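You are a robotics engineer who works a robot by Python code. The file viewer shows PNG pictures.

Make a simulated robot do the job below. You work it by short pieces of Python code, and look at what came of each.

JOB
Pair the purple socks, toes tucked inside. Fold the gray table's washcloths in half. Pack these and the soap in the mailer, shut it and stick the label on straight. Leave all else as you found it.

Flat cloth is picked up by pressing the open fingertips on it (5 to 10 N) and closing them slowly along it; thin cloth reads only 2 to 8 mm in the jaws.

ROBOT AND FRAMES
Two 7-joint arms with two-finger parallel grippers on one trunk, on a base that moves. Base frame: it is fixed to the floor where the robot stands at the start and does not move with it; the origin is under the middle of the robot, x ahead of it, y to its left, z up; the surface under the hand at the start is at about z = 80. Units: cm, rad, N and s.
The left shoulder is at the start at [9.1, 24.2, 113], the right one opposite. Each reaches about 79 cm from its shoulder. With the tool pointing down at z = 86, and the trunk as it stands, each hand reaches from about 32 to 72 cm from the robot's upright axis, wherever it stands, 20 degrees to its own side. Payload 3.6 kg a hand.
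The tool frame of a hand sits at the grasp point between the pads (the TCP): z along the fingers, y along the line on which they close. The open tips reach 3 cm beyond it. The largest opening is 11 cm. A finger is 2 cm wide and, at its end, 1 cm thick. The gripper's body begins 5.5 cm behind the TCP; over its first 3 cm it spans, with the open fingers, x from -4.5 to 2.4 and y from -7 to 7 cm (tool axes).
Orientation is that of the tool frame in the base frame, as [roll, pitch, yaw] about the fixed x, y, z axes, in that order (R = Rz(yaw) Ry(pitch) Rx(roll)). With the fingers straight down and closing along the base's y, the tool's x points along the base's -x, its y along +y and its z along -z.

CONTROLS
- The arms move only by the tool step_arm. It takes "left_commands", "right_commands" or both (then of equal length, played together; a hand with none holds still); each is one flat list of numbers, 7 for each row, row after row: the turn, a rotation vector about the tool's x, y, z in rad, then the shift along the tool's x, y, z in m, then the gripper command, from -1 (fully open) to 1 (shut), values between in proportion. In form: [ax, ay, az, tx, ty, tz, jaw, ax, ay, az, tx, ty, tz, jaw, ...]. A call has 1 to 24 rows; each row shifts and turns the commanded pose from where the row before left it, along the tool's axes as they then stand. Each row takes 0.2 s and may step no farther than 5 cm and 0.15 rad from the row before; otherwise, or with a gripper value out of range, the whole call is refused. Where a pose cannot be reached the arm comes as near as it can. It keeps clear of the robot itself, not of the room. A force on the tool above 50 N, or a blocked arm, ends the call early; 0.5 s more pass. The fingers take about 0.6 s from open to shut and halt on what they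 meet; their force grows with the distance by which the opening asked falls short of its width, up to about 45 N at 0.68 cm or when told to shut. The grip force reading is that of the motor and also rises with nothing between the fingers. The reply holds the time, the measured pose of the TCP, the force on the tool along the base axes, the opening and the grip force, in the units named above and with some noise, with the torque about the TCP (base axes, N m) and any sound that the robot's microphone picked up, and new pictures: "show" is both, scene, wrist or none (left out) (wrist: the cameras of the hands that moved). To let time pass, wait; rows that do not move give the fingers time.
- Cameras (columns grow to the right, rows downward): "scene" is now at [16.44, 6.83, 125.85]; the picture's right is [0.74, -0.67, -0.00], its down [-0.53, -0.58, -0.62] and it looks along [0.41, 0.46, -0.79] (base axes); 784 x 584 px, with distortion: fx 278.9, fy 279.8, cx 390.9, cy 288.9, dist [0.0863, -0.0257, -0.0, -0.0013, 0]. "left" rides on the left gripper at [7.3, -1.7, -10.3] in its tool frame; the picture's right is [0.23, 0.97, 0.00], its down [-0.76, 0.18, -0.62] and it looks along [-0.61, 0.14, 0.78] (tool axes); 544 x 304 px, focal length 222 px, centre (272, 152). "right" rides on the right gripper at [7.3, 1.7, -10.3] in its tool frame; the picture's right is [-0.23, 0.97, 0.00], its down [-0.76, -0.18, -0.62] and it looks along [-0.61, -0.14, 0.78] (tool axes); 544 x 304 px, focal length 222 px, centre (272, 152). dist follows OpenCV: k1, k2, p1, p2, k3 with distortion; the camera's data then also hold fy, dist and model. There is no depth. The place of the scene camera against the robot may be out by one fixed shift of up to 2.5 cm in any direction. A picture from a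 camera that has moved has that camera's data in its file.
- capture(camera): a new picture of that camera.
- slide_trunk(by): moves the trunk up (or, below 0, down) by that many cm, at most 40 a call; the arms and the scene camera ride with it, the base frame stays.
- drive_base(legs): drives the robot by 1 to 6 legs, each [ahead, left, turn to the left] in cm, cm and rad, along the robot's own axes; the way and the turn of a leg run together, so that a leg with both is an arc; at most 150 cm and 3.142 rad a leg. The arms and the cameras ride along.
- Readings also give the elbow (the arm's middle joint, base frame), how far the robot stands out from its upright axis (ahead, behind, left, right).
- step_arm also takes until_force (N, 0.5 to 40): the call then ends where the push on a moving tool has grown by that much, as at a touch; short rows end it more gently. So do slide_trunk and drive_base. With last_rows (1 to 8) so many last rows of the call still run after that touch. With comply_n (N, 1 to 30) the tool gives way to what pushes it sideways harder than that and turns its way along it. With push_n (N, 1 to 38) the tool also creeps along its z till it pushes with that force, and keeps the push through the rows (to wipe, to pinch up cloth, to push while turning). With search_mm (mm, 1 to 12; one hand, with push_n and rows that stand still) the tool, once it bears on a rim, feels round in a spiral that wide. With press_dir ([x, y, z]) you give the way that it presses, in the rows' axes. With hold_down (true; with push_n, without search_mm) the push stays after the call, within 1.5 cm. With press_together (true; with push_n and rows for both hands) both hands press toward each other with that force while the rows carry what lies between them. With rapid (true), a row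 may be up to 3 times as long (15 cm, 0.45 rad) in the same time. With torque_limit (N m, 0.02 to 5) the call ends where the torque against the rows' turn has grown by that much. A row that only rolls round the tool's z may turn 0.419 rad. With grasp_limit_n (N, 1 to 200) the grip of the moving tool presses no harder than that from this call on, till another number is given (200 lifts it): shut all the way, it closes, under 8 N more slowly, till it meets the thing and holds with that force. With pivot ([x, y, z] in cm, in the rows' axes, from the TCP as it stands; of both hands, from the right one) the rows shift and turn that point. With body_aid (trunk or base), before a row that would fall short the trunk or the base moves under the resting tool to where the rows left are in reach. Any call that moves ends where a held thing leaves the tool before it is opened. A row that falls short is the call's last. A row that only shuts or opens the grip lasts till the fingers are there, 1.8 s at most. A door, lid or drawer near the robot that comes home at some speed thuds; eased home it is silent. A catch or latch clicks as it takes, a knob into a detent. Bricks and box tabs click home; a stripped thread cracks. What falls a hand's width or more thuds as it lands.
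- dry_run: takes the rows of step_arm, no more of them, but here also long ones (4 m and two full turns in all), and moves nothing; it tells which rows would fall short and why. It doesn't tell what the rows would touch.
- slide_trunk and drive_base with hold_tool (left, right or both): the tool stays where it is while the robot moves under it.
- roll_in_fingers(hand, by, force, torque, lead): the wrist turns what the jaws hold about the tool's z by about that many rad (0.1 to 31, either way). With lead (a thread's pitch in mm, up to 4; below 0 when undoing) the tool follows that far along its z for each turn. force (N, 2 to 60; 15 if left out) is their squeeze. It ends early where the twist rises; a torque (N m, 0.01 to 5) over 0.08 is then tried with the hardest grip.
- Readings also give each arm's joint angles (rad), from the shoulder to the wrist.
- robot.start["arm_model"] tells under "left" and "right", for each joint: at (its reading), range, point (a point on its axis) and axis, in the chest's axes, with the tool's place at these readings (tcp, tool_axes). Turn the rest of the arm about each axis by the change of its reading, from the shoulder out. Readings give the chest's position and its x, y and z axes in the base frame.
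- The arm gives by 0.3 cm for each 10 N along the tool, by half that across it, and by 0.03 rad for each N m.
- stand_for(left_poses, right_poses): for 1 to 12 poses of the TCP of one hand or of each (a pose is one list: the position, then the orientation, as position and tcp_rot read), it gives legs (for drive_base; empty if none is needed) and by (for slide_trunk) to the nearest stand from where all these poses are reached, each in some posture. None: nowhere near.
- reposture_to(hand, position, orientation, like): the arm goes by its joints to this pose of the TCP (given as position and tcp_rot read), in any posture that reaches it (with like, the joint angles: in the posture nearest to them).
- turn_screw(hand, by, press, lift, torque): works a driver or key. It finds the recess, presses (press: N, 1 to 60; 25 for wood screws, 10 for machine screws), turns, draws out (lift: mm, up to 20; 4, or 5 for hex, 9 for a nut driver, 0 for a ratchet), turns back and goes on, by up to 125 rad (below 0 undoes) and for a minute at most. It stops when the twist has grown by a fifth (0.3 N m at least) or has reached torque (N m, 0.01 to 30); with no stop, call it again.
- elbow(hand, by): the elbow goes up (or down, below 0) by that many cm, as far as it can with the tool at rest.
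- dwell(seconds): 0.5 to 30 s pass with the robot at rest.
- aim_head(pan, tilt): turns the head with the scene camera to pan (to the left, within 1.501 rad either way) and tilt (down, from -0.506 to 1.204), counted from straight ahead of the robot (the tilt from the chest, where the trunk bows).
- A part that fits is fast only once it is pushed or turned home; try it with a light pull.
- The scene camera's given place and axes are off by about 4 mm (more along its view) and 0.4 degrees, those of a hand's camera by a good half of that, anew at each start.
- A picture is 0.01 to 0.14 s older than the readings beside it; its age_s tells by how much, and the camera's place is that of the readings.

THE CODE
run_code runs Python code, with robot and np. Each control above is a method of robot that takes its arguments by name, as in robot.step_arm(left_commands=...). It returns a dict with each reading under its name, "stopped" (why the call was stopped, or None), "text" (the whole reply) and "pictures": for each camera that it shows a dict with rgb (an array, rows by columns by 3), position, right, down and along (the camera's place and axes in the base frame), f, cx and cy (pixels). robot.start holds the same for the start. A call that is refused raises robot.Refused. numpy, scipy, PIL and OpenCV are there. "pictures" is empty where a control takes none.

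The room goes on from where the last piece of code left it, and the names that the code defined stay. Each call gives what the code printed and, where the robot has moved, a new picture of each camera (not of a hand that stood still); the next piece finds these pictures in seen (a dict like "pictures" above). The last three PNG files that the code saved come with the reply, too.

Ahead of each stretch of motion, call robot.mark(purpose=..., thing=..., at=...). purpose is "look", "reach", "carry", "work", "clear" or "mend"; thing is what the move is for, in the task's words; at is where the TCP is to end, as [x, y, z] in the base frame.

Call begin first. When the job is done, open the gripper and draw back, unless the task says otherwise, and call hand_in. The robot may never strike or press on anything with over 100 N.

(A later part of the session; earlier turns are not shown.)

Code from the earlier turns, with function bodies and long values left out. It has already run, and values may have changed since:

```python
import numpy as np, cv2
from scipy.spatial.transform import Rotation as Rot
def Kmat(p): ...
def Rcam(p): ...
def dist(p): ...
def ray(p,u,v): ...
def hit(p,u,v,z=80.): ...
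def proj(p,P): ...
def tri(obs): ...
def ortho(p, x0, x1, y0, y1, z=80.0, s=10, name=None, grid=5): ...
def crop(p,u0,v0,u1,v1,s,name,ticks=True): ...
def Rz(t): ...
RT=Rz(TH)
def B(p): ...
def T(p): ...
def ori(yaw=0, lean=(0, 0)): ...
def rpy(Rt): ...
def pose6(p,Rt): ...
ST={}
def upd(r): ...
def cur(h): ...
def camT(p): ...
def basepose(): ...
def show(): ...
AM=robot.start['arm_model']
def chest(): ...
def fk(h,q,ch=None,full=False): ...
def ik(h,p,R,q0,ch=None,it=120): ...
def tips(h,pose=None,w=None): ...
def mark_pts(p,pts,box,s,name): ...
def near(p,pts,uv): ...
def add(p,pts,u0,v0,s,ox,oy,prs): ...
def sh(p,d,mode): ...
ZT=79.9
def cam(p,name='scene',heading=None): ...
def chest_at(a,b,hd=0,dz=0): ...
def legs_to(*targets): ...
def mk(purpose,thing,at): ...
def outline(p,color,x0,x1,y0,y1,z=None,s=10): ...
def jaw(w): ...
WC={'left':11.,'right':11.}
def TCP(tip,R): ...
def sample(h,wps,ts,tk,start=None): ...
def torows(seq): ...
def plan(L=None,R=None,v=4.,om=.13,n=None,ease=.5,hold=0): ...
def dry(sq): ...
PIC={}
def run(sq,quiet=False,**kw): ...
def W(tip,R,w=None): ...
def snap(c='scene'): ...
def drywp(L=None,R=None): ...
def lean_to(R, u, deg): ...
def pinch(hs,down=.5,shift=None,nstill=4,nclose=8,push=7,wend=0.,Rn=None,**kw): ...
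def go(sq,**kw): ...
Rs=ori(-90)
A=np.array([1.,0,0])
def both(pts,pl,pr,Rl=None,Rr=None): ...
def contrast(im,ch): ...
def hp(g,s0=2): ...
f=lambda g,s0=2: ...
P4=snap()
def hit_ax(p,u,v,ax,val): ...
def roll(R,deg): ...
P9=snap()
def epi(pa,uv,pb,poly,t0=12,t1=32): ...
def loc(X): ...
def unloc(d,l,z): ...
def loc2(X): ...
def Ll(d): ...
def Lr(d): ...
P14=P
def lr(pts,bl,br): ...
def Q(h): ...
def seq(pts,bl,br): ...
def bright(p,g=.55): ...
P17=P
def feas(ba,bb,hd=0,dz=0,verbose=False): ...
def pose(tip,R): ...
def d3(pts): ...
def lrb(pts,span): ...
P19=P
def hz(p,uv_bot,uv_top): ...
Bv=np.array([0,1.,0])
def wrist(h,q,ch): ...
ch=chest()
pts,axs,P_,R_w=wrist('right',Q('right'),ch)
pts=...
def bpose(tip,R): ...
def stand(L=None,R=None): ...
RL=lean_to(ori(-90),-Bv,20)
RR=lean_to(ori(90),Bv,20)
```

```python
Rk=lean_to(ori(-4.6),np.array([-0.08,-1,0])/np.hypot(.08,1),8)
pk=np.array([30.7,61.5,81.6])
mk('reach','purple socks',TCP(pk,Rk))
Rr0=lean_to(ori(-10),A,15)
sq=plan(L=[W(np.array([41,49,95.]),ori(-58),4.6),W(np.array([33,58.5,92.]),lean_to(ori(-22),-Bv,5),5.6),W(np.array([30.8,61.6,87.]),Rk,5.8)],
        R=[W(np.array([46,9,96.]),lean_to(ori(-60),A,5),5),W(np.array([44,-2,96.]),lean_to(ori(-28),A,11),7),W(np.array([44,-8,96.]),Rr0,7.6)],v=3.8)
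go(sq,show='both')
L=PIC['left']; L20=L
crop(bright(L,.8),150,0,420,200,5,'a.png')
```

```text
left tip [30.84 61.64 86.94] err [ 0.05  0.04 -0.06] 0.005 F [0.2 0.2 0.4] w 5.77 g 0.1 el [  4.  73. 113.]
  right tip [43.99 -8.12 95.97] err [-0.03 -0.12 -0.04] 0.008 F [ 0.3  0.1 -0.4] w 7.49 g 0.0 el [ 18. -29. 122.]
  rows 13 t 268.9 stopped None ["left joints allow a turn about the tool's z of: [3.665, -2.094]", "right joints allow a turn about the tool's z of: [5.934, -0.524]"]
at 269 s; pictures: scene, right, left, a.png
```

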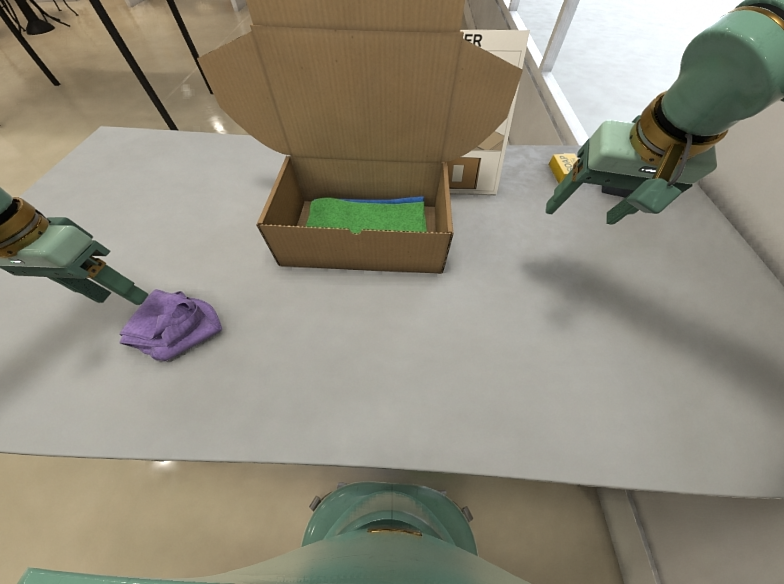

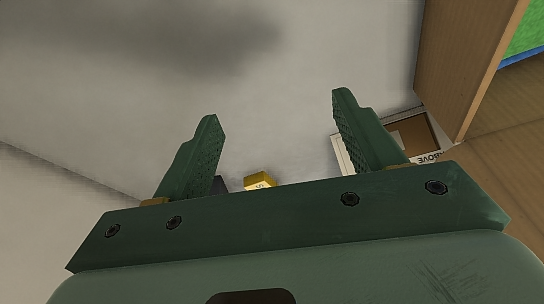

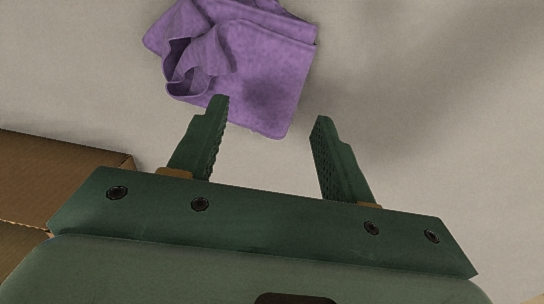

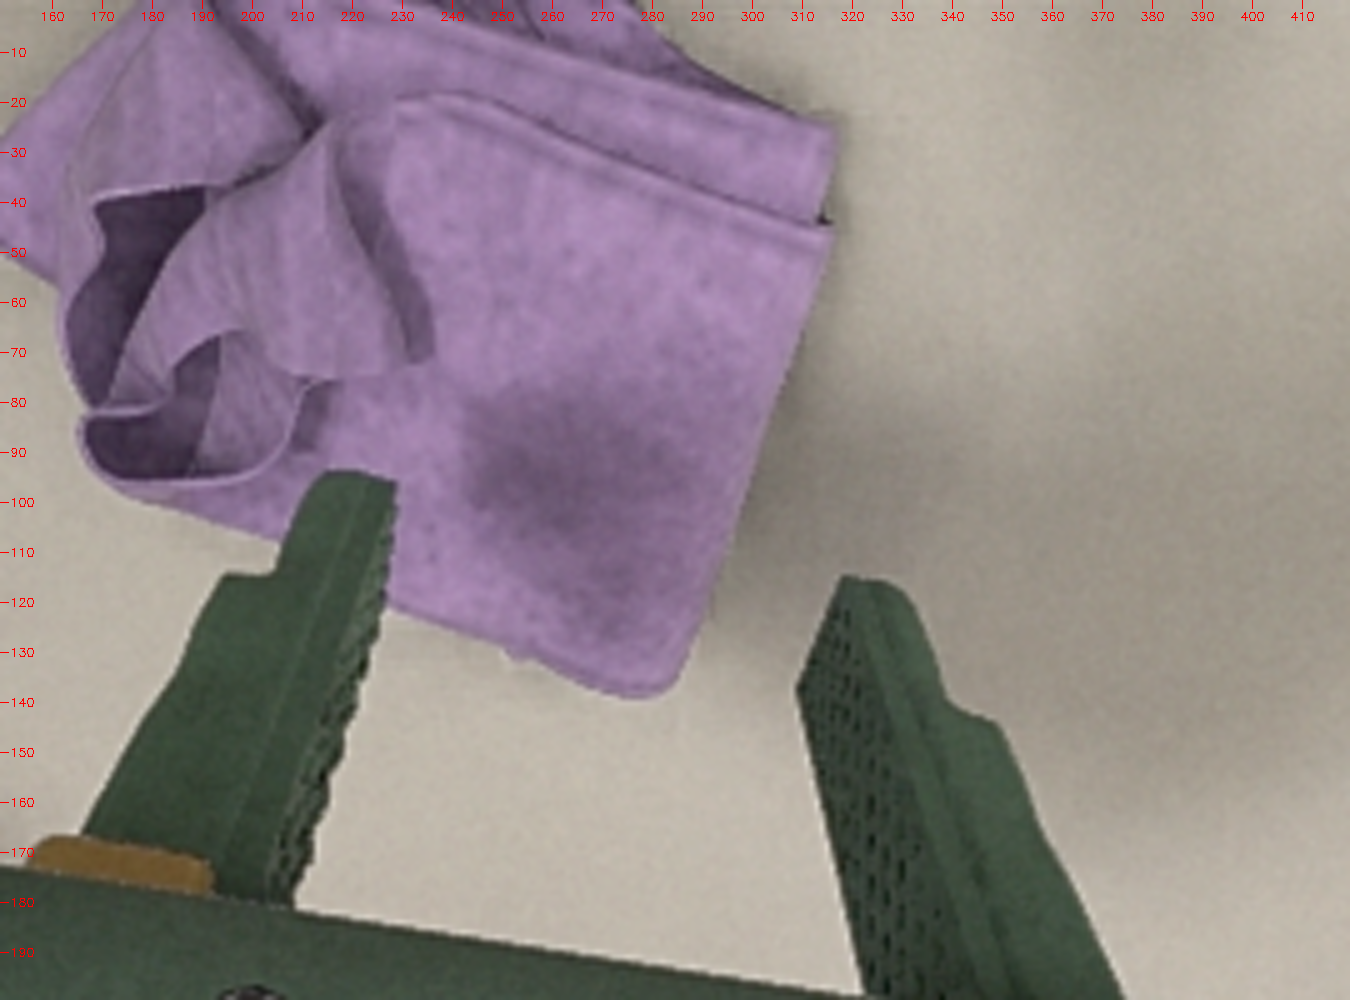

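```python
for uv in [(317,25),(316,46),(302,88),(285,136),(236,71),(210,80),(254,131)]: print(uv,hit(L20,*uv,81.0).round(1),hit(L20,*uv,82.).round(1))
print(tri([(L20,316,45),(P14,480,375),(P17,154,351)]))
print(tri([(L20,317,25),(P14,482,385),(P17,154.5,360.5)]))
print(tri([(L20,254,131),(P14,495,326),(P17,211,305)]))
```

```text
(317, 25) [25.7 63.4 81. ] [25.6 63.4 82. ]
(316, 46) [27.1 63.7 81. ] [27.  63.7 82. ]
(302, 88) [30.7 63.4 81. ] [30.3 63.4 82. ]
(285, 136) [36.  62.9 81. ] [35.3 62.9 82. ]
(236, 71) [30.3 57.4 81. ] [30.  57.7 82. ]
(210, 80) [31.6 55.  81. ] [31.2 55.4 82. ]
(254, 131) [36.1 59.6 81. ] [35.5 59.8 82. ]
(array([26.89494351, 63.87196752, 81.80435892]), [0.21299425543384104, 0.2631148034570718, 0.20444607371633566])
(array([25.62344059, 63.60121819, 81.12919018]), [0.20118340990209993, 0.2756181655404256, 0.18577348805085087])
(array([36.30684819, 59.68819982, 80.45200719]), [0.1795471043758238, 0.30421757198179383, 0.14918441460108503])
at 269 s; pictures: none, as the robot has not moved
```

```python
pk=np.array([30.7,61.5,81.1])
mk('reach','purple socks',TCP(pk,Rk))
go(plan(L=[W(pk+[0,0,2.2],Rk,5.8),W(pk,Rk,5.8)],v=2.2))
r=pinch(('left',),down=.7,shift={'left':np.array([-0.18,-2.2,0])},nstill=3,nclose=13,push=8,grasp_limit_n=25,show='both')
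L=snap('left'); crop(bright(L,.8),130,0,420,220,5,'a.png')
```

```text
left tip [30.77 61.49 81.16] err [ 0.06 -0.01  0.06] 0.006 F [0.  0.4 1.6] w 5.77 g 0.1 el [  4.  73. 112.]
  rows 3 t 270.0 stopped None ["left joints allow a turn about the tool's z of: [3.665, -2.269]"]
  left tip [30.59 59.36 81.24] err [-0.01  0.08  0.78] 0.005 F [0.1 2.1 8.5] w 1.12 g 25.5 el [  5.  73. 111.]
  rows 19 t 274.1 stopped None ["left joints allow a turn about the tool's z of: [3.665, -2.269]"]
at 274 s; pictures: scene, left, a.png
```

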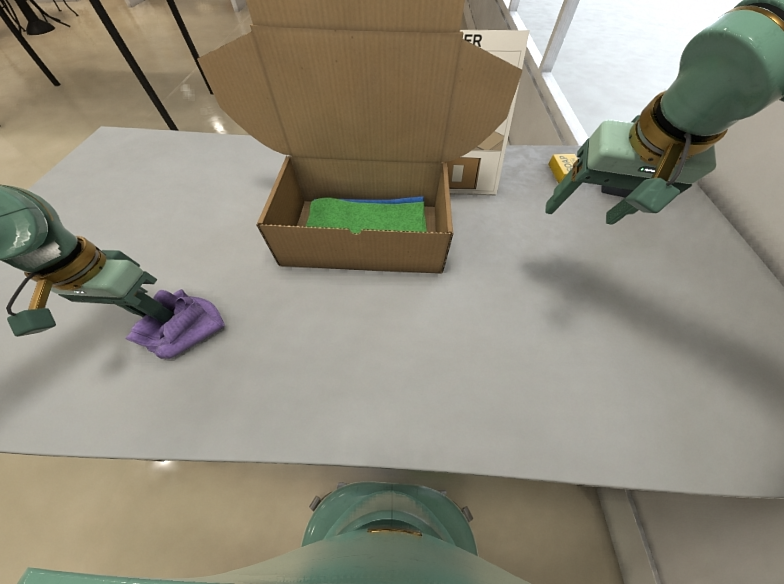

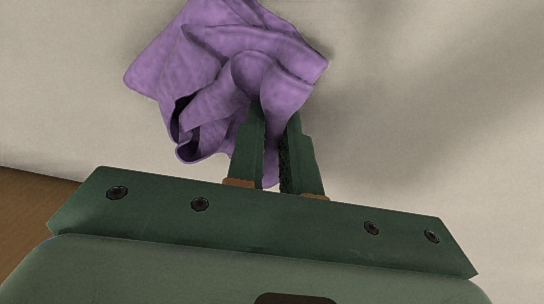

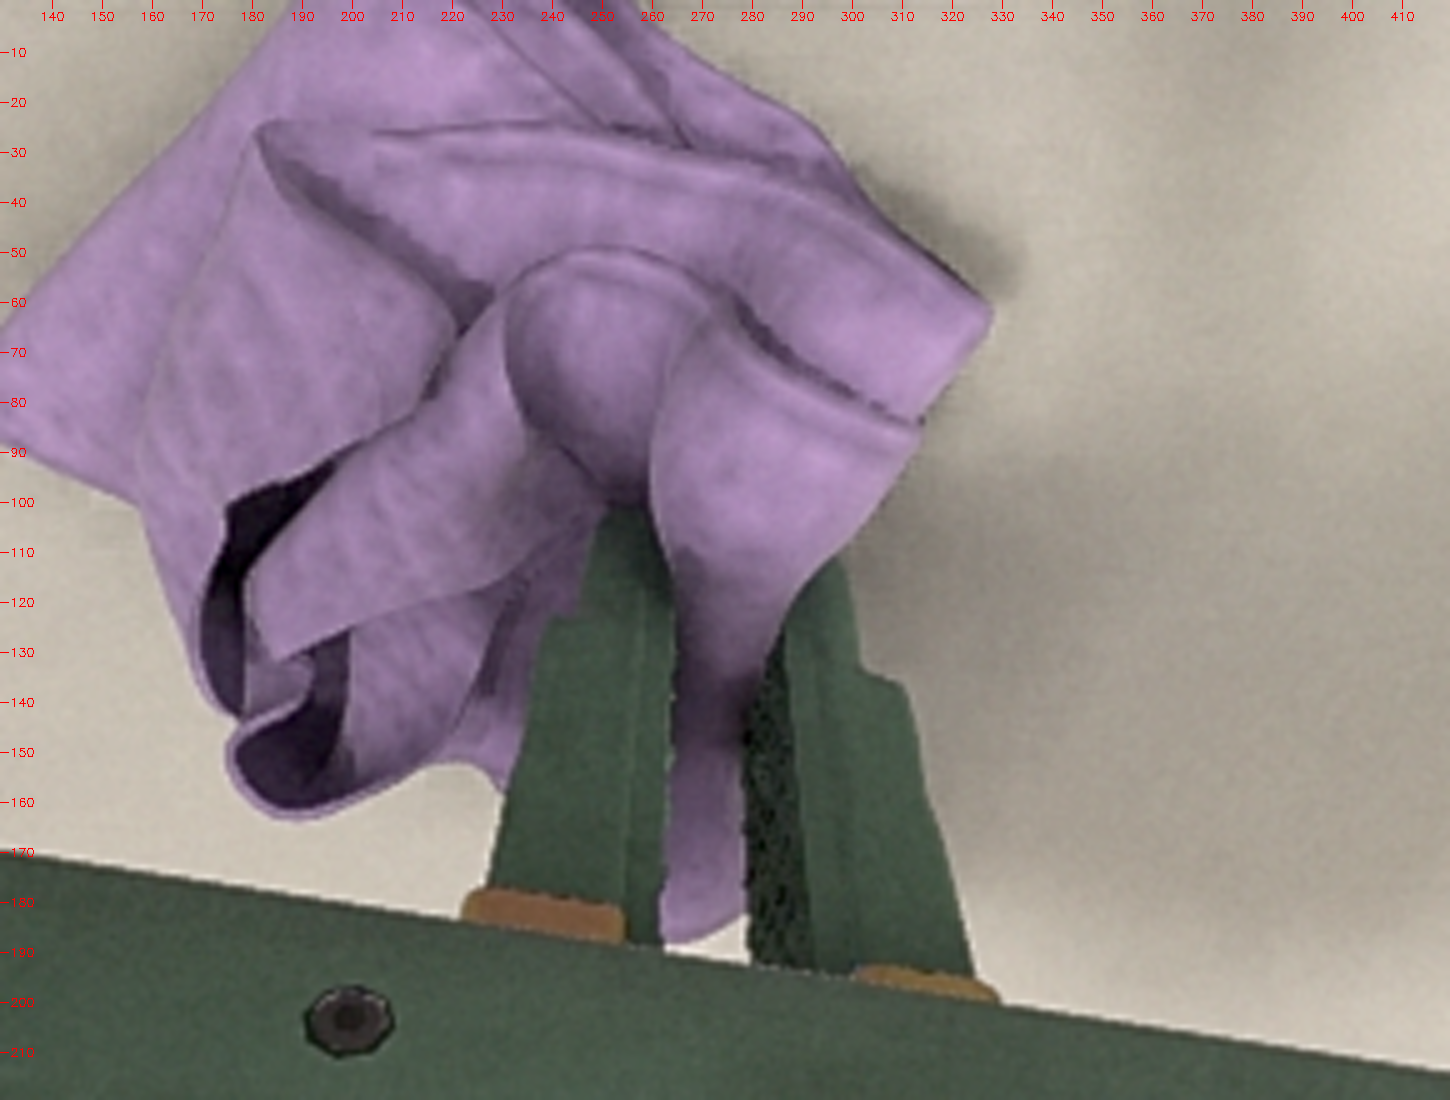

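```python
Rk2=lean_to(ori(-2),-Bv,8)
mk('carry','purple socks',[33,54,97])
go(plan(L=[W(np.array([30.6,58.2,85.]),Rk),W(np.array([31,56,90.]),Rk),W(np.array([33,54,95.]),Rk2)],v=2.0),show='both')
L=snap('left'); P=snap('scene')
crop(bright(L,.8),130,0,420,220,5,'a.png'); crop(bright(P,.8),70,200,250,370,7,'b.png')
```

```text
left tip [33.07 53.86 94.66] err [ 0.08 -0.16 -0.34] 0.009 F [0.1 0.1 0. ] w 1.04 g 22.6 el [  8.  72. 114.]
  rows 8 t 276.4 stopped None ["left joints allow a turn about the tool's z of: [4.363, -1.745]"]
at 276 s; pictures: scene, left, a.png, b.png
```

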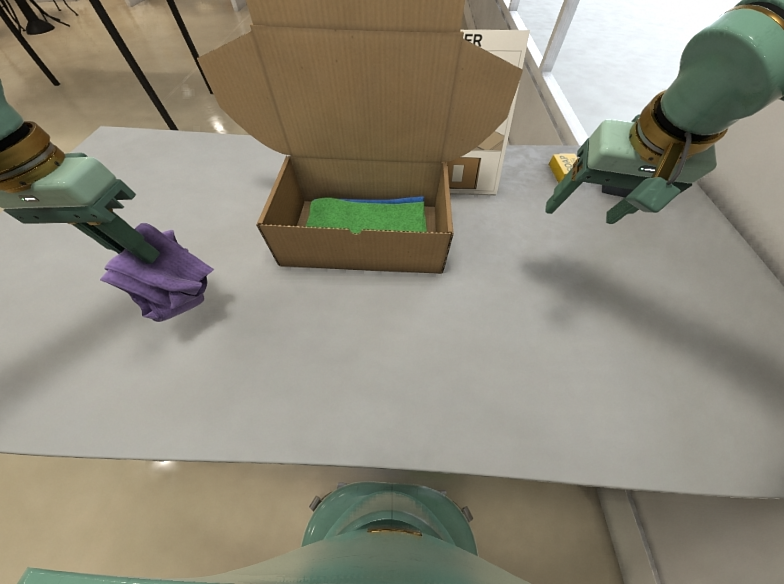

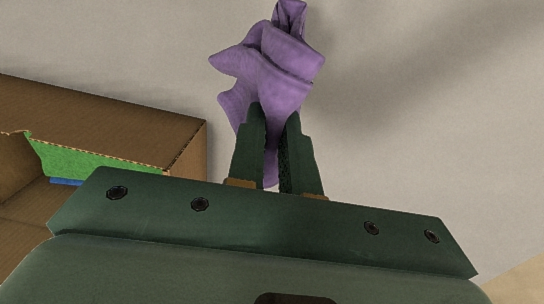

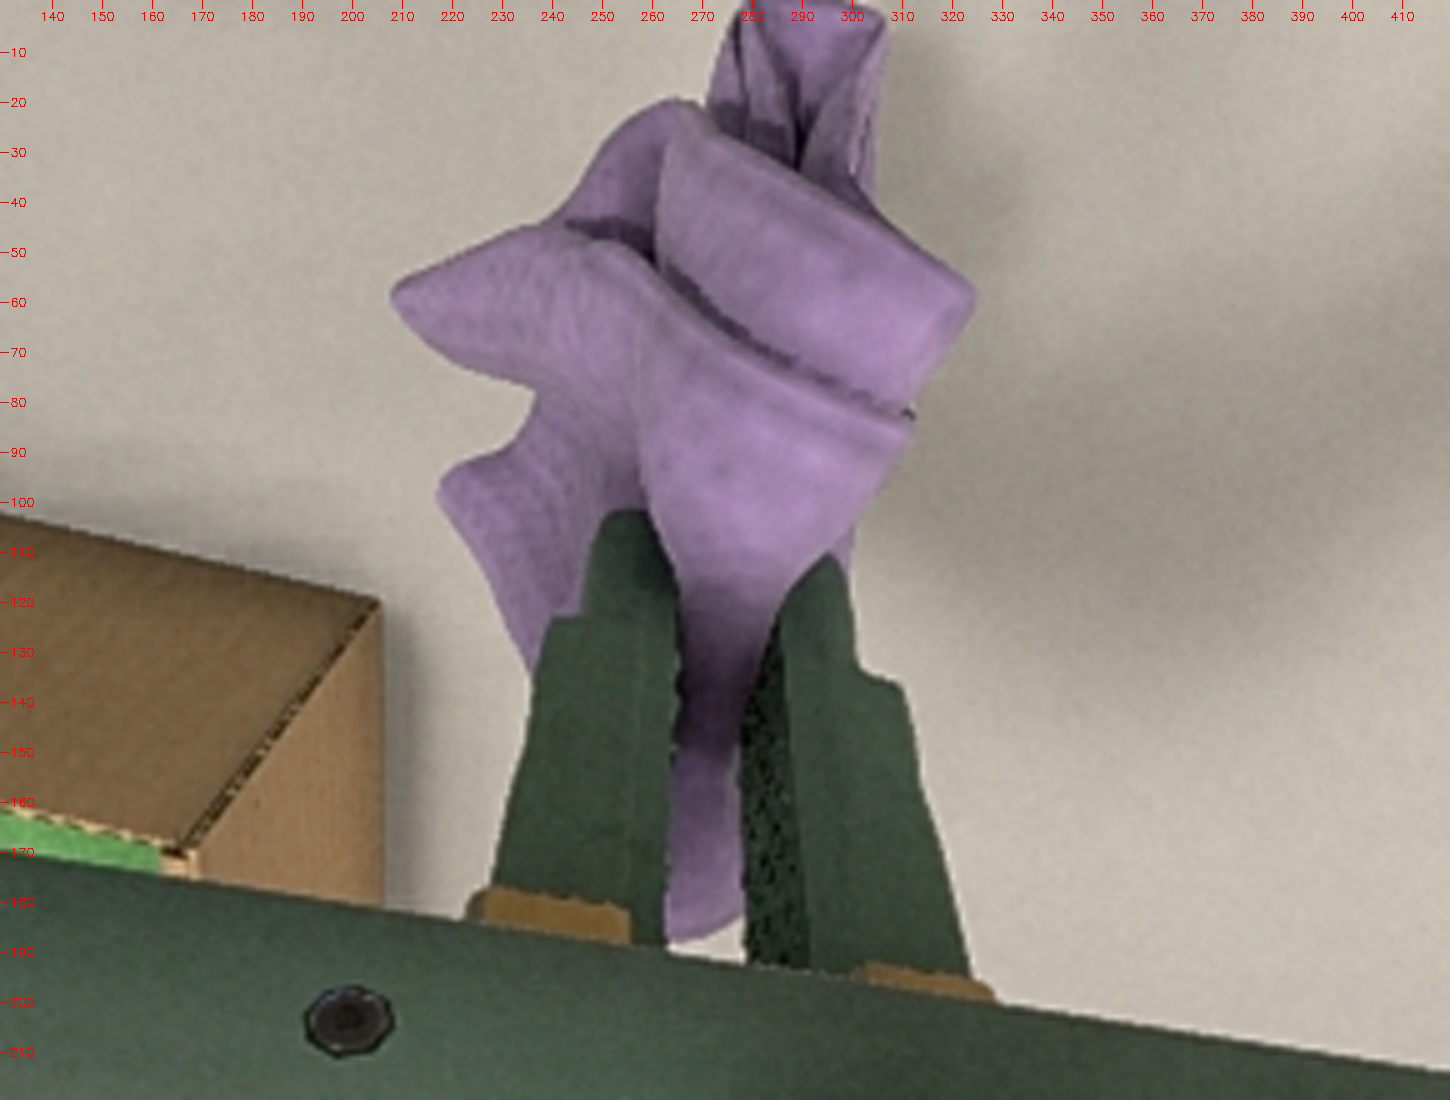

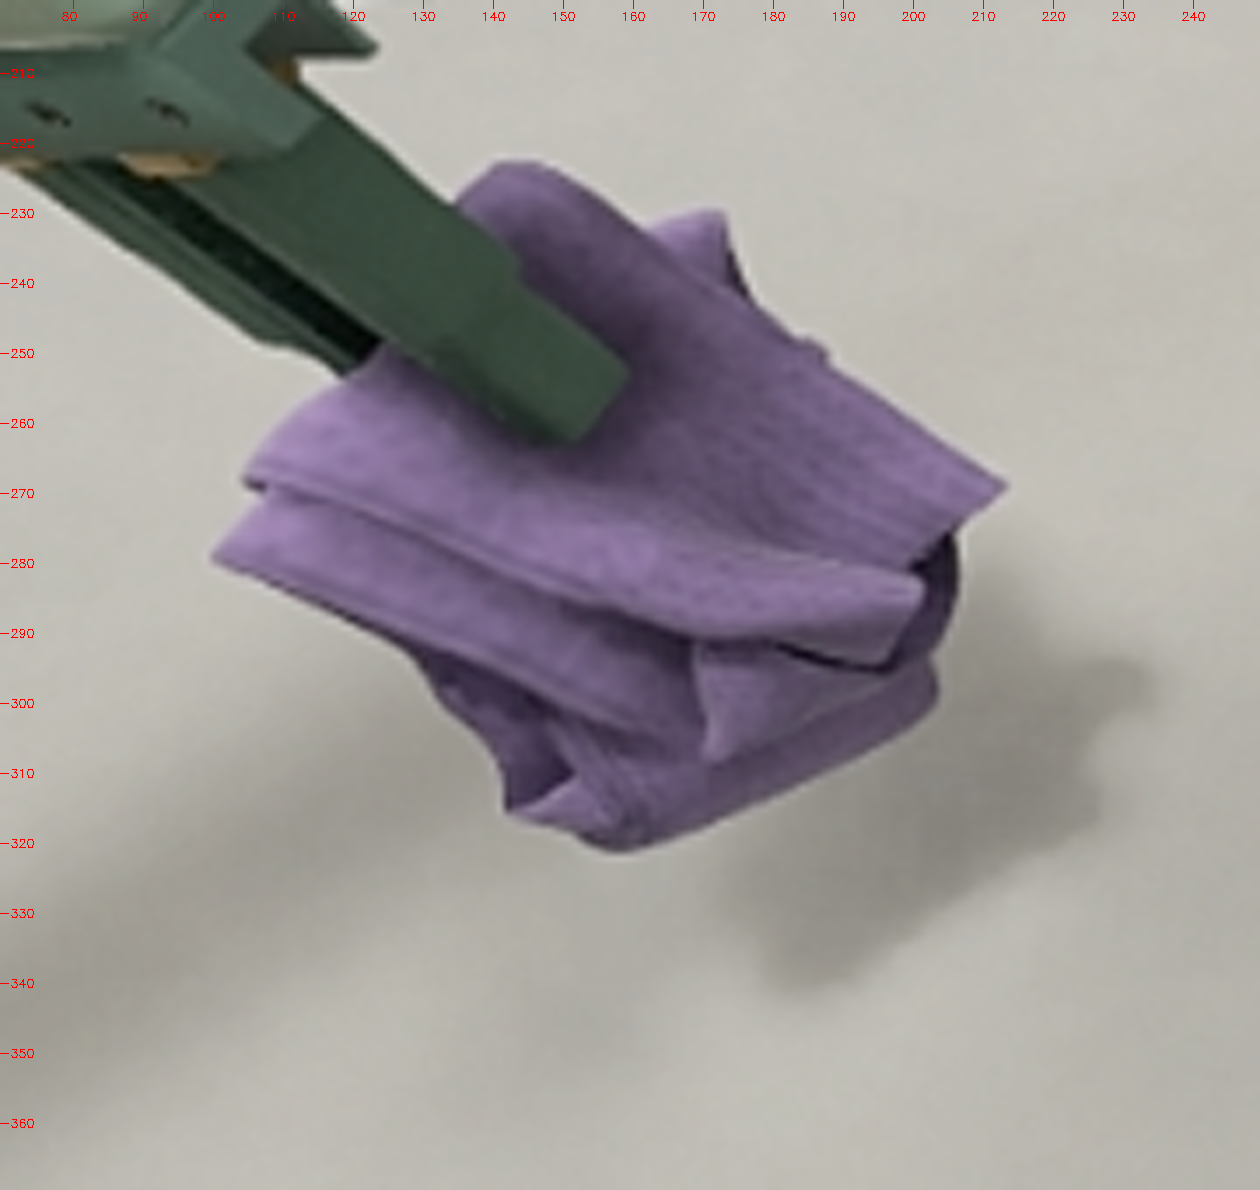

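```python
print(tri([(L,290,1),(P,157,321)]), tri([(L,324,59),(P,100,279)]))
for a in (30,32,34): print(hit_ax(P,203,300,0,a).round(1))
def Rsk(lb,la,yaw=0): return lean_to(lean_to(ori(yaw),-Bv,lb),A,la)
wp=[((37,50,102),8,1),((45,39,105),6,3),((52.5,28,104.3),4,6),((54.5,25,98),3,6),((55,25,94),3,6),((55,27,92),4,6),((55,30.3,89.5),7,5),((55,33,87),9,4),((55,34.6,85.2),10,4)]
sq=plan(L=[W(np.array(p,float),Rsk(lb,la)) for p,lb,la in wp],v=2.7,hold=1,ease=.4)
print(len(sq['left']))
N=len(sq['left'])-1; idx=np.unique(np.linspace(0,N,min(N,24)+1).round().astype(int))
print(robot.dry_run(left_commands=torows([sq['left'][i] for i in idx]))['text'])
```

```text
(array([26.63893687, 53.21437787, 88.5351698 ]), [0.23666549057133526, 0.23666549057132988]) (array([28.32674809, 55.82950092, 96.11589616]), [0.12114900159738284, 0.12114900159737914])
[30.  48.3 88.8]
[32.  51.  85.3]
[34.  53.8 81.9]
26
every row is in reach
at 277 s; pictures: scene
```

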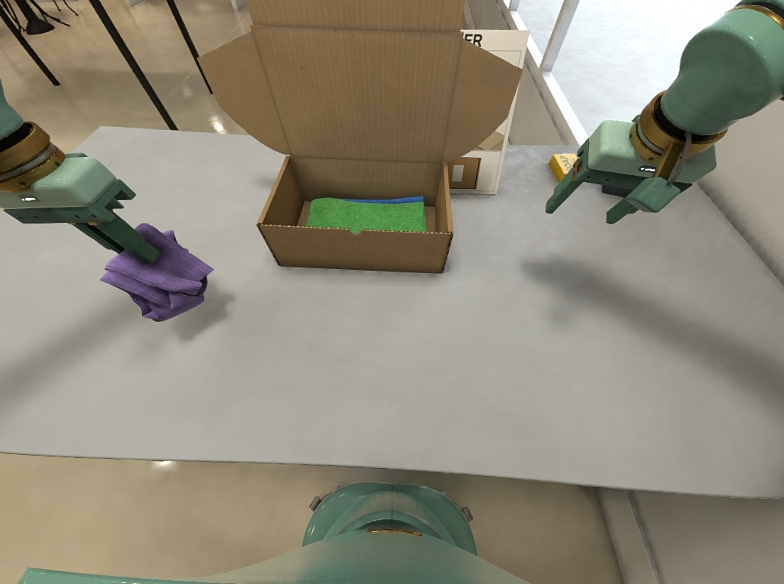

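```python
wp=[((37,50,101.5),8,1),((45,40,104.3),6,3),((52.5,30,103.5),4,6),((54.7,27,98),4,6),((55,27,93.4),4,6),((55,28.8,91),5,6),((55,31.6,88.4),8,5),((55,33.5,86.3),10,4),((55,34.5,85.0),11,4)]
sq=plan(L=[W(np.array(p,float),Rsk(lb,la)) for p,lb,la in wp],v=2.9,hold=1,ease=.45)
mk('carry','purple socks',[54.8,35,88])
go(sq,show='both')
L=snap('left'); P=snap('scene')
crop(bright(L,.7),110,0,420,220,4.5,'a.png')
```

```text
left tip [55.03 34.56 85.03] err [0.03 0.07 0.03] 0.004 F [-0.2 -0.2  0.9] w 1.04 g 23.0 el [ 28.  52. 108.]
  rows 22 t 281.4 stopped None ["left joints allow a turn about the tool's z of: [4.014, -2.094]"]
at 282 s; pictures: scene, left, a.png
```

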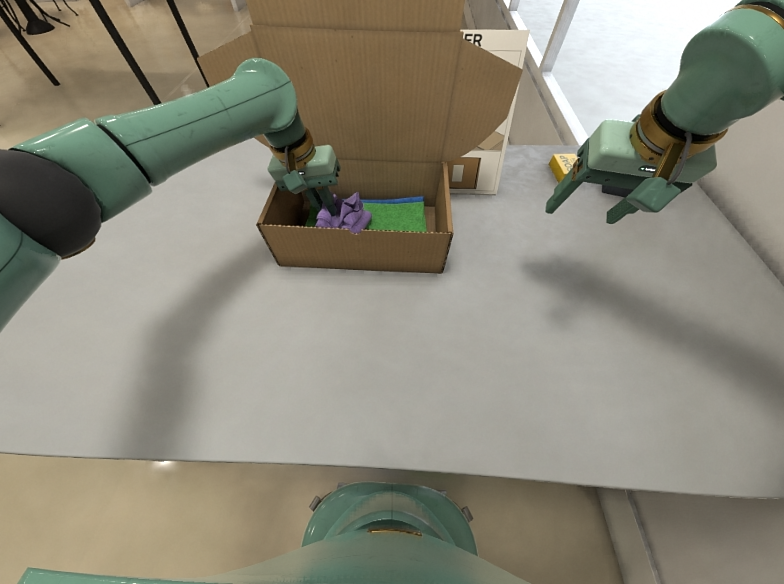

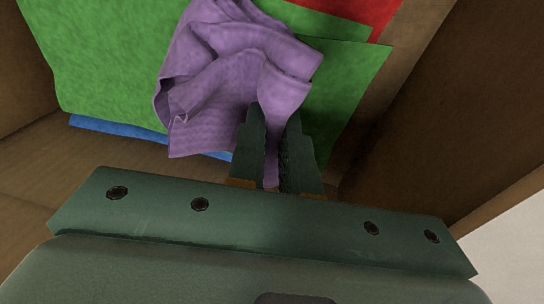

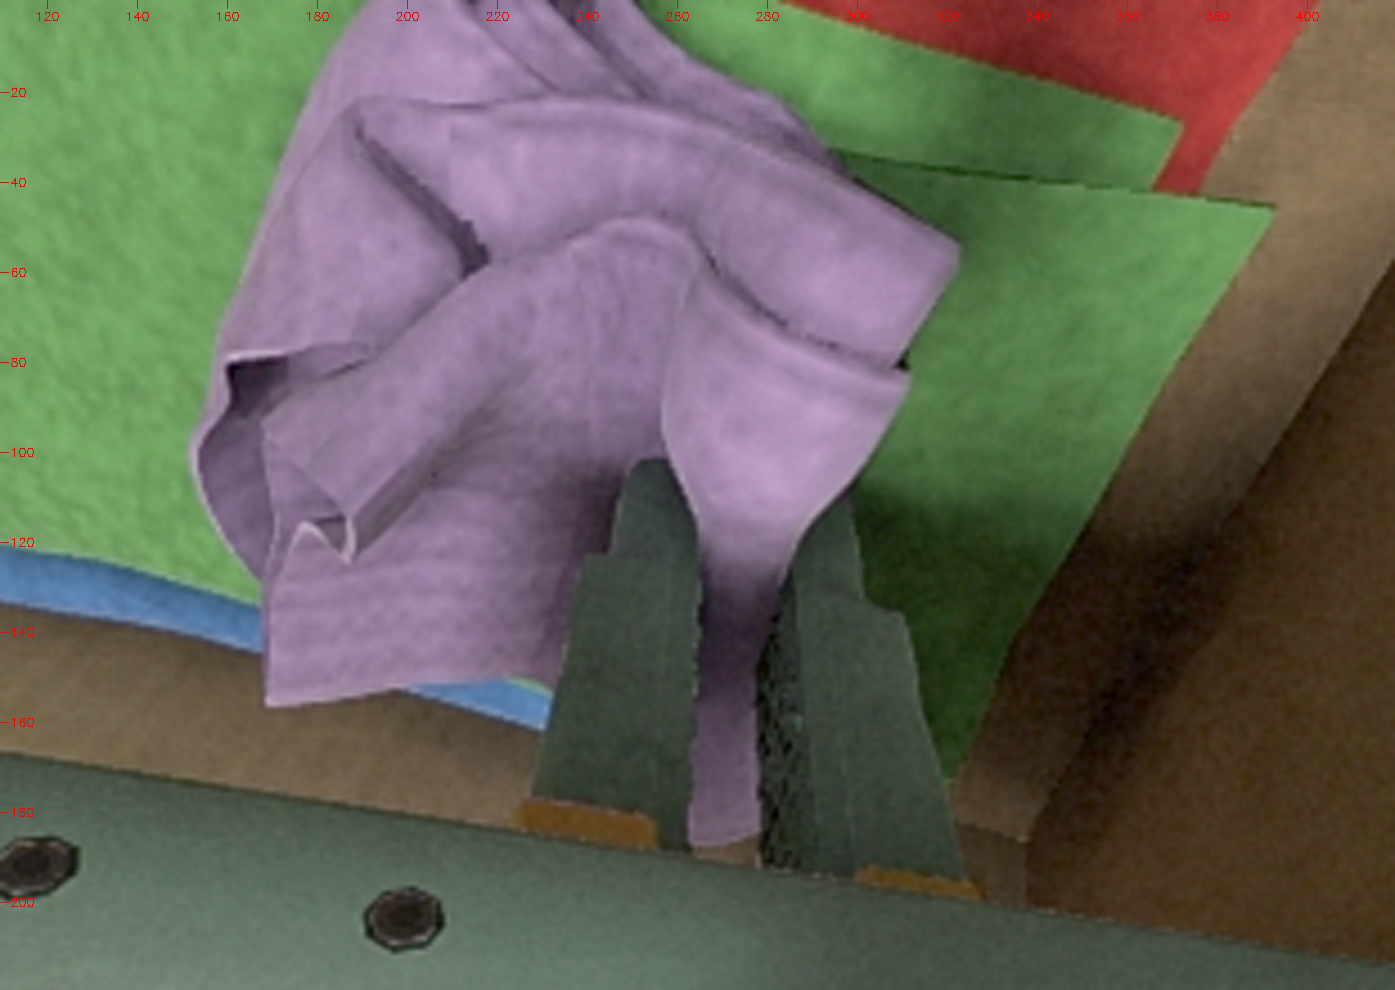

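```python
p,R=cur('left')
pts=[((55,34.9,84.8),9,4,1.8),((55,35.7,84.8),7,4,3.4),((55,36.3,84.8),6,4,4.6),((55,36.5,85.0),5,4,4.8),((55,36.9,86.2),4,4,4.8),((55,37.1,88.3),3,4,4.8),((55,36.8,91),2,4,4.8),((55,36.2,93.4),2,4,4.8)]
sq={'left':[(p,R,WC['left'])]+[W(np.array(q,float),Rsk(lb,la),w) for q,lb,la,w in pts]}
mk('clear','purple socks',[54.8,36.2,96.4])
go(sq,show='both')
L=snap('left'); P=snap('scene'); L21=L;P21=P
crop(bright(L,.7),130,0,380,180,5.5,'a.png'); crop(bright(P,.8),270,160,450,250,8,'b.png')
```

```text
left tip [54.97 36.19 93.35] err [-0.03 -0.02 -0.05] 0.003 F [0.3 0.  0.1] w 4.86 g 0.0 el [ 28.  51. 114.]
  rows 8 t 283.6 stopped None ["left joints allow a turn about the tool's z of: [4.363, -1.92]"]
at 284 s; pictures: scene, left, a.png, b.png
```

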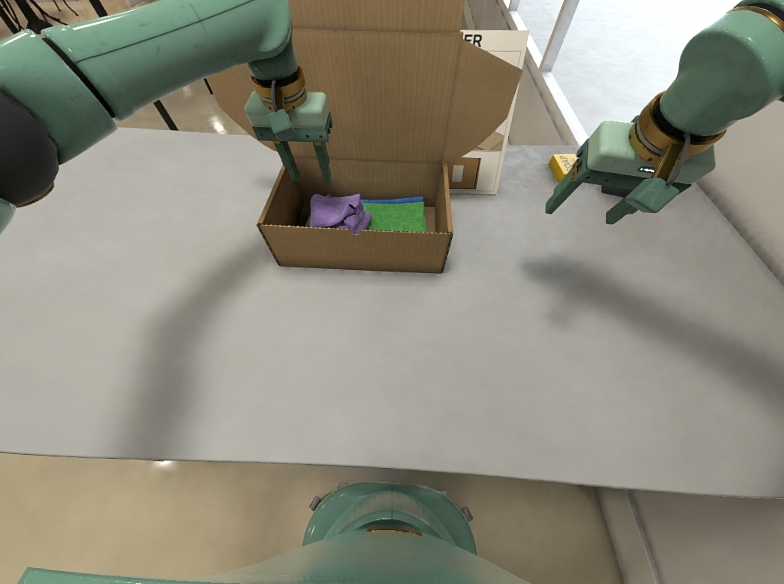

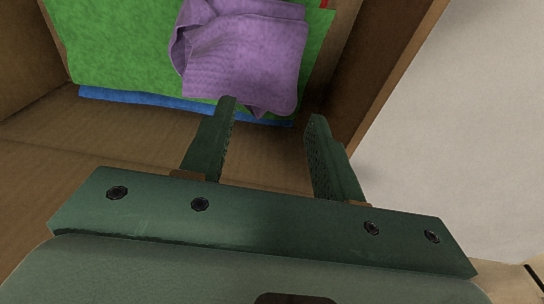

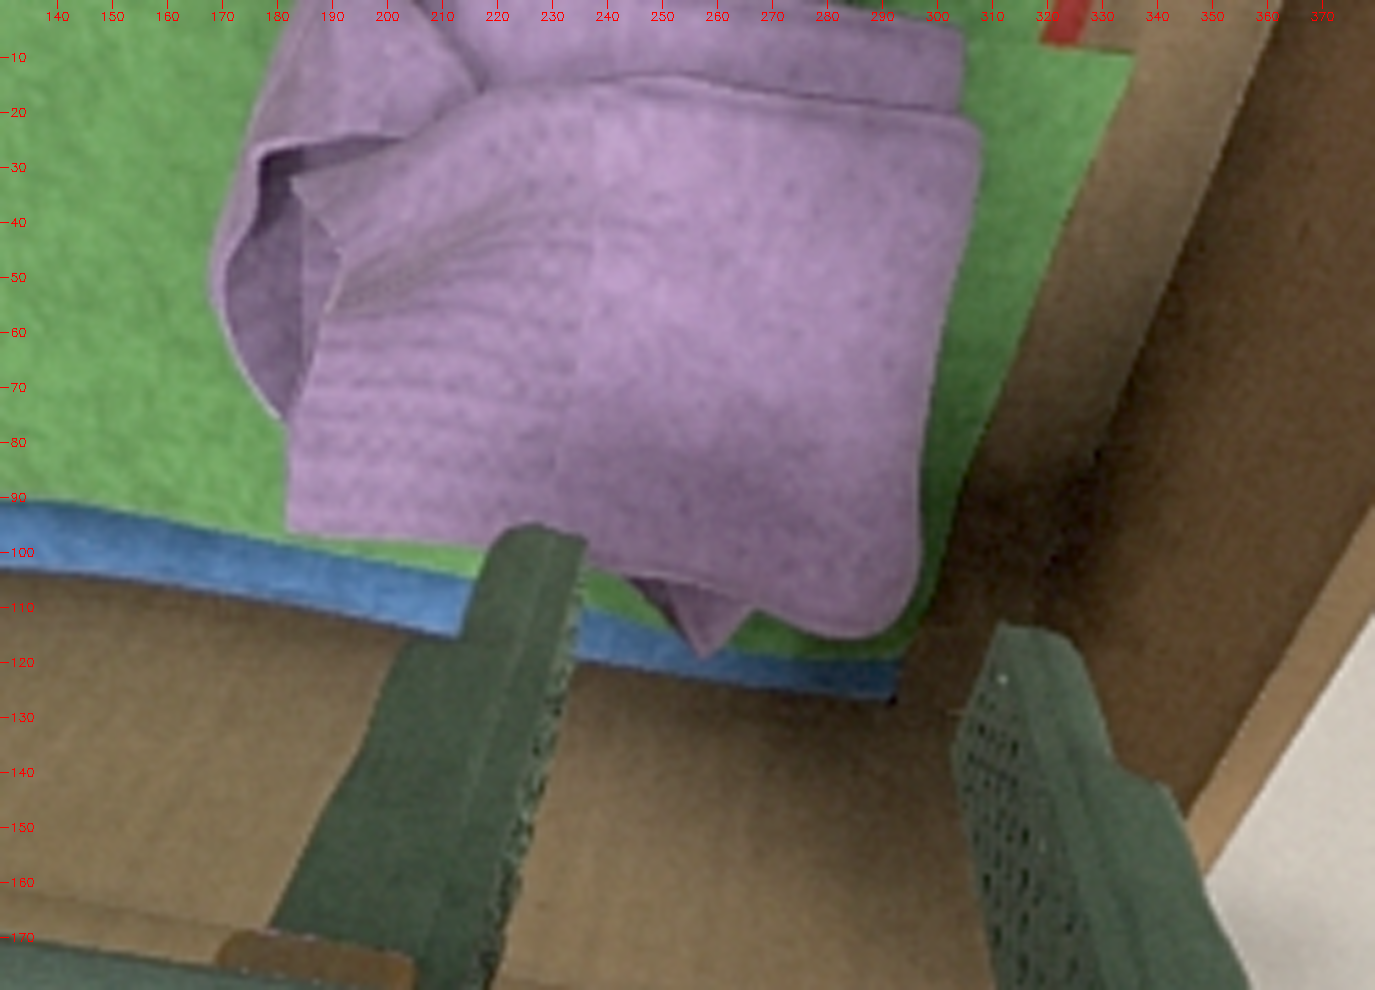

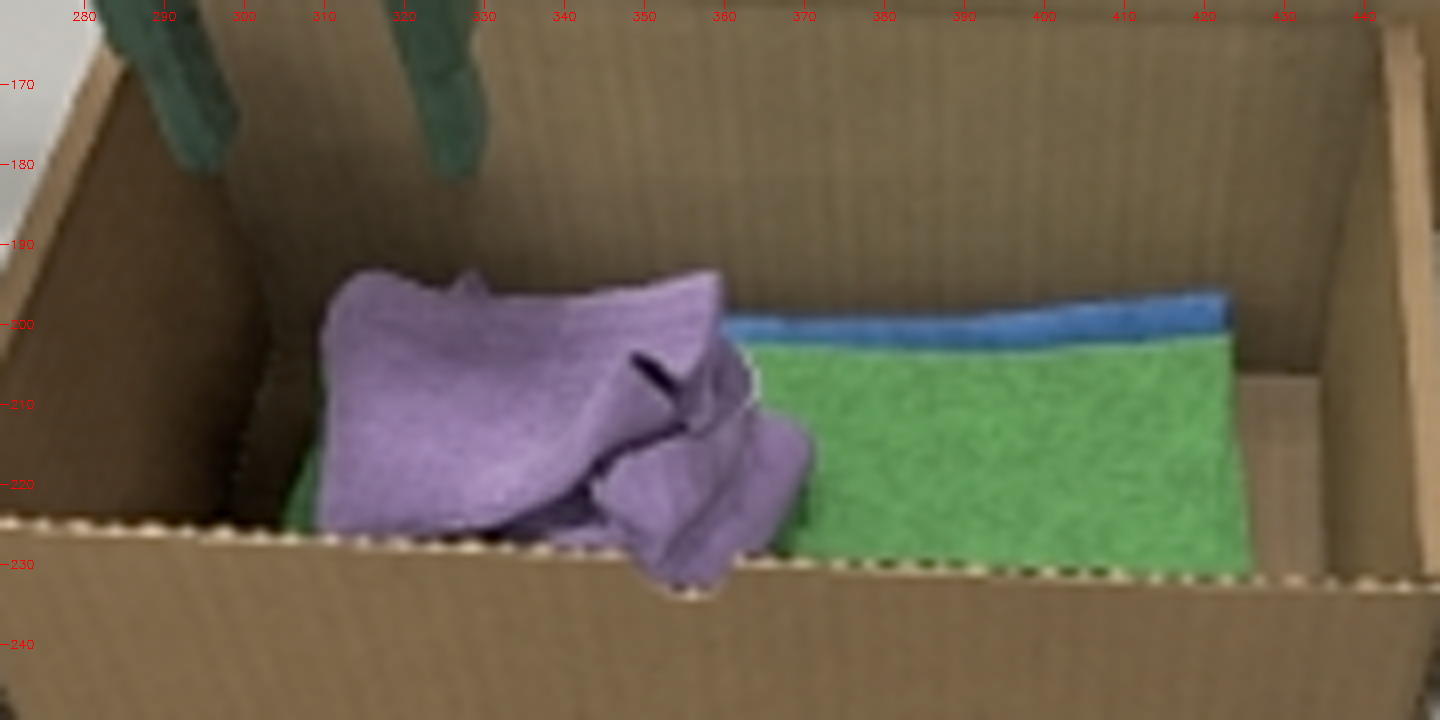

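```python
print(tri([(L21,257.5,119),(P21,328,193.5)]),tri([(L21,182,96),(P21,359,193.5)]),tri([(L21,287,115),(P21,316,193.5)]))
def chk(h,poses,ch,q=None,v=True):
    q=Q(h) if q is None else q; rg=np.array(AM[h]['range'])
    for tip,R in poses:
        q,e,er=ik(h,TCP(np.array(tip,float),R),R,q,ch); pts=fk(h,q,ch,True)[2]
        m=np.minimum(q-rg[:,0],rg[:,1]-q)
        if v: print('  ',h,np.round(tip,1),'e',round(e,2),round(er,3),'q',q.round(2),'marg',m.min().round(2),m.argmin(),'d',np.linalg.norm(pts[5]-pts[1]).round(1),'el',pts[3].round(0))
    return q
us=np.array([np.cos(np.radians(3)),np.sin(np.radians(3)),0])
for st in [(0,8,.3),(0,6,.35),(0,10,.3)]:
    ch=chest_at(*st); print(st)
    for ln in (12,16,20):
        chk('right',[((77.3,-23.1,80.6),lean_to(ori(3),us,ln))],ch)
ch=chest_at(0,27,0); print('place')
chk('right',[((60,-5,97),lean_to(ori(0),A,16)),((55,19,95),lean_to(ori(0),A,16)),((56,19,83.4),lean_to(ori(0),A,14))],ch)
```

```text
(array([60.94888057, 35.51841477, 85.12454089]), [0.09605219196561998, 0.0960521919656203]) (array([58.64308561, 28.06165578, 87.34931924]), [0.1578914756513454, 0.15789147565135472]) (array([59.20971877, 38.04492937, 86.12840221]), [0.33786138125894816, 0.3378613812589359])
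(0, 8, 0.3)
   right [ 77.3 -23.1  80.6] e 3.17 0.178 q [ 2.    0.85 -2.46  1.   -1.47  0.93 -2.96] marg 0.04 6 d 55.4 el [ 43. -27. 116.]
   right [ 77.3 -23.1  80.6] e 1.61 0.108 q [ 1.84  0.93 -2.14  1.03 -1.72  1.   -2.96] marg 0.04 6 d 55.1 el [ 43. -29. 113.]
   right [ 77.3 -23.1  80.6] e 1.13 0.064 q [ 1.84  0.94 -2.16  1.04 -1.69  0.92 -2.96] marg 0.04 6 d 55.0 el [ 43. -29. 113.]
(0, 6, 0.35)
   right [ 77.3 -23.1  80.6] e 2.48 0.139 q [ 1.91  0.95 -2.23  1.03 -1.68  1.05 -2.96] marg 0.04 6 d 55.0 el [ 44. -30. 114.]
   right [ 77.3 -23.1  80.6] e 1.23 0.076 q [ 1.87  0.97 -2.17  1.06 -1.7   1.   -2.96] marg 0.04 6 d 54.7 el [ 44. -30. 113.]
   right [ 77.3 -23.1  80.6] e 0.31 0.013 q [ 1.9   0.95 -2.29  1.08 -1.57  0.87 -2.96] marg 0.04 6 d 54.5 el [ 44. -30. 114.]
(0, 10, 0.3)
   right [ 77.3 -23.1  80.6] e 2.39 0.14 q [ 1.84  0.94 -2.13  1.05 -1.76  1.05 -2.96] marg 0.04 6 d 54.8 el [ 42. -27. 113.]
   right [ 77.3 -23.1  80.6] e 2.74 0.15 q [ 1.9   0.96 -2.24  1.03 -1.68  0.95 -2.96] marg 0.04 6 d 55.1 el [ 42. -28. 114.]
   right [ 77.3 -23.1  80.6] e 1.2 0.082 q [ 1.84  0.98 -2.15  1.06 -1.72  0.91 -2.96] marg 0.04 6 d 54.7 el [ 42. -28. 113.]
place
   right [60 -5 97] e 0.0 0.0 q [ 2.23  0.88 -2.07  1.62 -1.88  1.43 -2.86] marg 0.14 6 d 45.7 el [ 29. -20. 121.]
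   right [55 19 95] e 0.0 0.0 q [ 2.14  0.39 -1.94  1.74 -1.96  1.46 -2.23] marg 0.63 2 d 43.2 el [ 37.  -7. 123.]
   right [56.  19.  83.4] e 0.0 0.0 q [ 1.91  0.33 -2.02  1.63 -2.07  1.29 -2.15] marg 0.54 2 d 45.4 el [ 39.  -5. 116.]
at 284 s; pictures: none, as the robot has not moved
```

```python
for st in [(0,3,.35),(0,0,.35),(0,2,.2),(0,0,0.1)]:
    ch=chest_at(*st); print(st)
    for yw,ln in ((3,18),(3,24),(-3,18),(-3,24)):
        u=np.array([np.cos(np.radians(yw)),np.sin(np.radians(yw)),0])
        print(yw,ln,end=''); chk('right',[((77.3,-23.1,80.6),lean_to(ori(yw),u,ln))],ch)
```

```text
(0, 3, 0.35)
3 18   right [ 77.3 -23.1  80.6] e 0.15 0.006 q [ 1.88  0.88 -2.26  1.05 -1.57  0.94 -2.96] marg 0.04 6 d 54.9 el [ 45. -31. 114.]
3 24   right [ 77.3 -23.1  80.6] e 0.0 0.0 q [ 1.81  0.98 -2.09  1.17 -1.83  0.89 -2.8 ] marg 0.2 6 d 53.3 el [ 44. -33. 112.]
-3 18   right [ 77.3 -23.1  80.6] e 0.0 0.0 q [ 1.8   0.9  -2.08  1.03 -1.75  1.04 -2.86] marg 0.15 6 d 55.1 el [ 45. -31. 112.]
-3 24   right [ 77.3 -23.1  80.6] e 0.0 0.0 q [ 1.82  0.97 -2.1   1.18 -1.89  0.92 -2.65] marg 0.35 6 d 53.1 el [ 44. -33. 112.]
(0, 0, 0.35)
3 18   right [ 77.3 -23.1  80.6] e 0.0 0.0 q [ 1.79  0.87 -2.07  1.05 -1.75  1.04 -2.91] marg 0.09 6 d 54.9 el [ 45. -33. 112.]
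3 24   right [ 77.3 -23.1  80.6] e 0.0 0.0 q [ 1.81  0.94 -2.08  1.19 -1.88  0.91 -2.72] marg 0.28 6 d 53.0 el [ 44. -35. 112.]
-3 18   right [ 77.3 -23.1  80.6] e 0.0 0.0 q [ 1.8   0.86 -2.07  1.05 -1.79  1.06 -2.78] marg 0.22 6 d 54.8 el [ 46. -33. 112.]
-3 24   right [ 77.3 -23.1  80.6] e 0.0 0.0 q [ 1.81  0.92 -2.09  1.19 -1.94  0.95 -2.58] marg 0.43 6 d 52.9 el [ 45. -34. 112.]
(0, 2, 0.2)
3 18   right [ 77.3 -23.1  80.6] e 1.02 0.057 q [ 1.77  0.64 -2.06  0.88 -1.7   1.03 -2.96] marg 0.04 6 d 56.8 el [ 43. -31. 111.]
3 24   right [ 77.3 -23.1  80.6] e 0.0 0.0 q [ 1.73  0.68 -1.98  0.95 -1.79  0.95 -2.9 ] marg 0.1 6 d 56.0 el [ 43. -32. 111.]
-3 18   right [ 77.3 -23.1  80.6] e 0.09 0.003 q [ 1.77  0.56 -2.14  0.77 -1.57  1.04 -2.96] marg 0.04 6 d 57.8 el [ 44. -29. 111.]
-3 24   right [ 77.3 -23.1  80.6] e 0.0 0.0 q [ 1.73  0.67 -2.    0.96 -1.85  0.97 -2.75] marg 0.25 6 d 56.0 el [ 43. -32. 111.]
(0, 0, 0.1)
3 18   right [ 77.3 -23.1  80.6] e 1.34 0.072 q [ 1.72  0.43 -1.99  0.76 -1.75  1.06 -2.96] marg 0.04 6 d 57.9 el [ 42. -31. 110.]
3 24   right [ 77.3 -23.1  80.6] e 0.15 0.005 q [ 1.75  0.41 -2.13  0.75 -1.57  0.91 -2.96] marg 0.04 6 d 57.9 el [ 42. -31. 111.]
-3 18   right [ 77.3 -23.1  80.6] e 0.91 0.027 q [ 1.73  0.35 -2.12  0.64 -1.57  1.06 -2.96] marg 0.04 6 d 58.8 el [ 42. -29. 110.]
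-3 24   right [ 77.3 -23.1  80.6] e 0.0 0.0 q [ 1.68  0.41 -1.94  0.73 -1.82  1.02 -2.86] marg 0.14 6 d 58.1 el [ 42. -30. 109.]
at 284 s; pictures: none, as the robot has not moved
```

```python
mk('clear','purple socks',[38,48,106])
sq=plan(L=[W(np.array([50,40,98.5]),lean_to(ori(-22),A,3),4),W(np.array([38,48,103.]),ori(-60),3)],
        R=[W(np.array([44,-14,96.]),lean_to(ori(-15),A,17),7.6),W(np.array([44,-24,96.]),lean_to(ori(-20),np.array([.94,-.34,0]),20),7.6)],v=4)
go(sq)
mk('reach','soap',[63,-20,99])
r=upd(robot.drive_base(legs=legs_to((-0.5,3,0.31)))); show(); print(r['text'][-400:])
P=cam(r['pictures']['scene']); P22=P
```

```text
left tip [ 38.04  47.97 103.03] err [ 0.04 -0.01  0.03] 0.007 F [0.  0.  0.3] w 2.94 g 0.0 el [ 17.  67. 117.]
  right tip [ 43.93 -23.98  96.04] err [-0.06  0.03  0.04] 0.004 F [ 0.5 -0.1 -0.3] w 7.49 g 0.1 el [ 11. -34. 119.]
  rows 9 t 285.9 stopped None ["left joints allow a turn about the tool's z of: [4.014, -2.967]", "right joints allow a turn about the tool's z of: [5.76, -0.349]"]
left p [ 36.7   46.69 106.  ] z [ 0.   -0.01 -1.  ] y [ 0.67  0.74 -0.  ] F [-0.1 -0.1  0.3] w 2.94 g 0.0 q [ 1.95  1.   -1.43  1.79  2.59 -2.31  0.63] el [ 11.  58. 117.]
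right p [ 63.1  -20.06  98.88] z [ 0.34 -0.02 -0.94] y [ 0.04  1.   -0.  ] F [ 0.4  0.5 -0.1] w 7.49 g 0.1 q [ 2.31  1.18 -2.13  1.81 -2.12  1.5  -2.6 ] el [ 36. -40. 119.]
base [-0.531  2.959  0.307] chest [  6.    5.2 113.6] clock 287.9 stopped None
ce: 0.1
right_joint angles: [2.309, 1.176, -2.133, 1.808, -2.117, 1.504, -2.604]
right_elbow: [46.29, -27.19, 119.21]
trunk travel left (down, up): [-24.9, 51.4]
robot x, y, heading: [-1.4, 2.66, 0.614]
stands out: [58.0, 31.0, 56.0, 59.0]
chest position: [4.14, 6.74, 113.59]
chest axes: [[0.8014, 0.5645, -0.1976], [-0.5758, 0.8176, 0.0004], [0.1618, 0.1135, 0.9803]]
head pan, tilt: [0.052, 0.979]
at 288 s; pictures: scene, right, left
```

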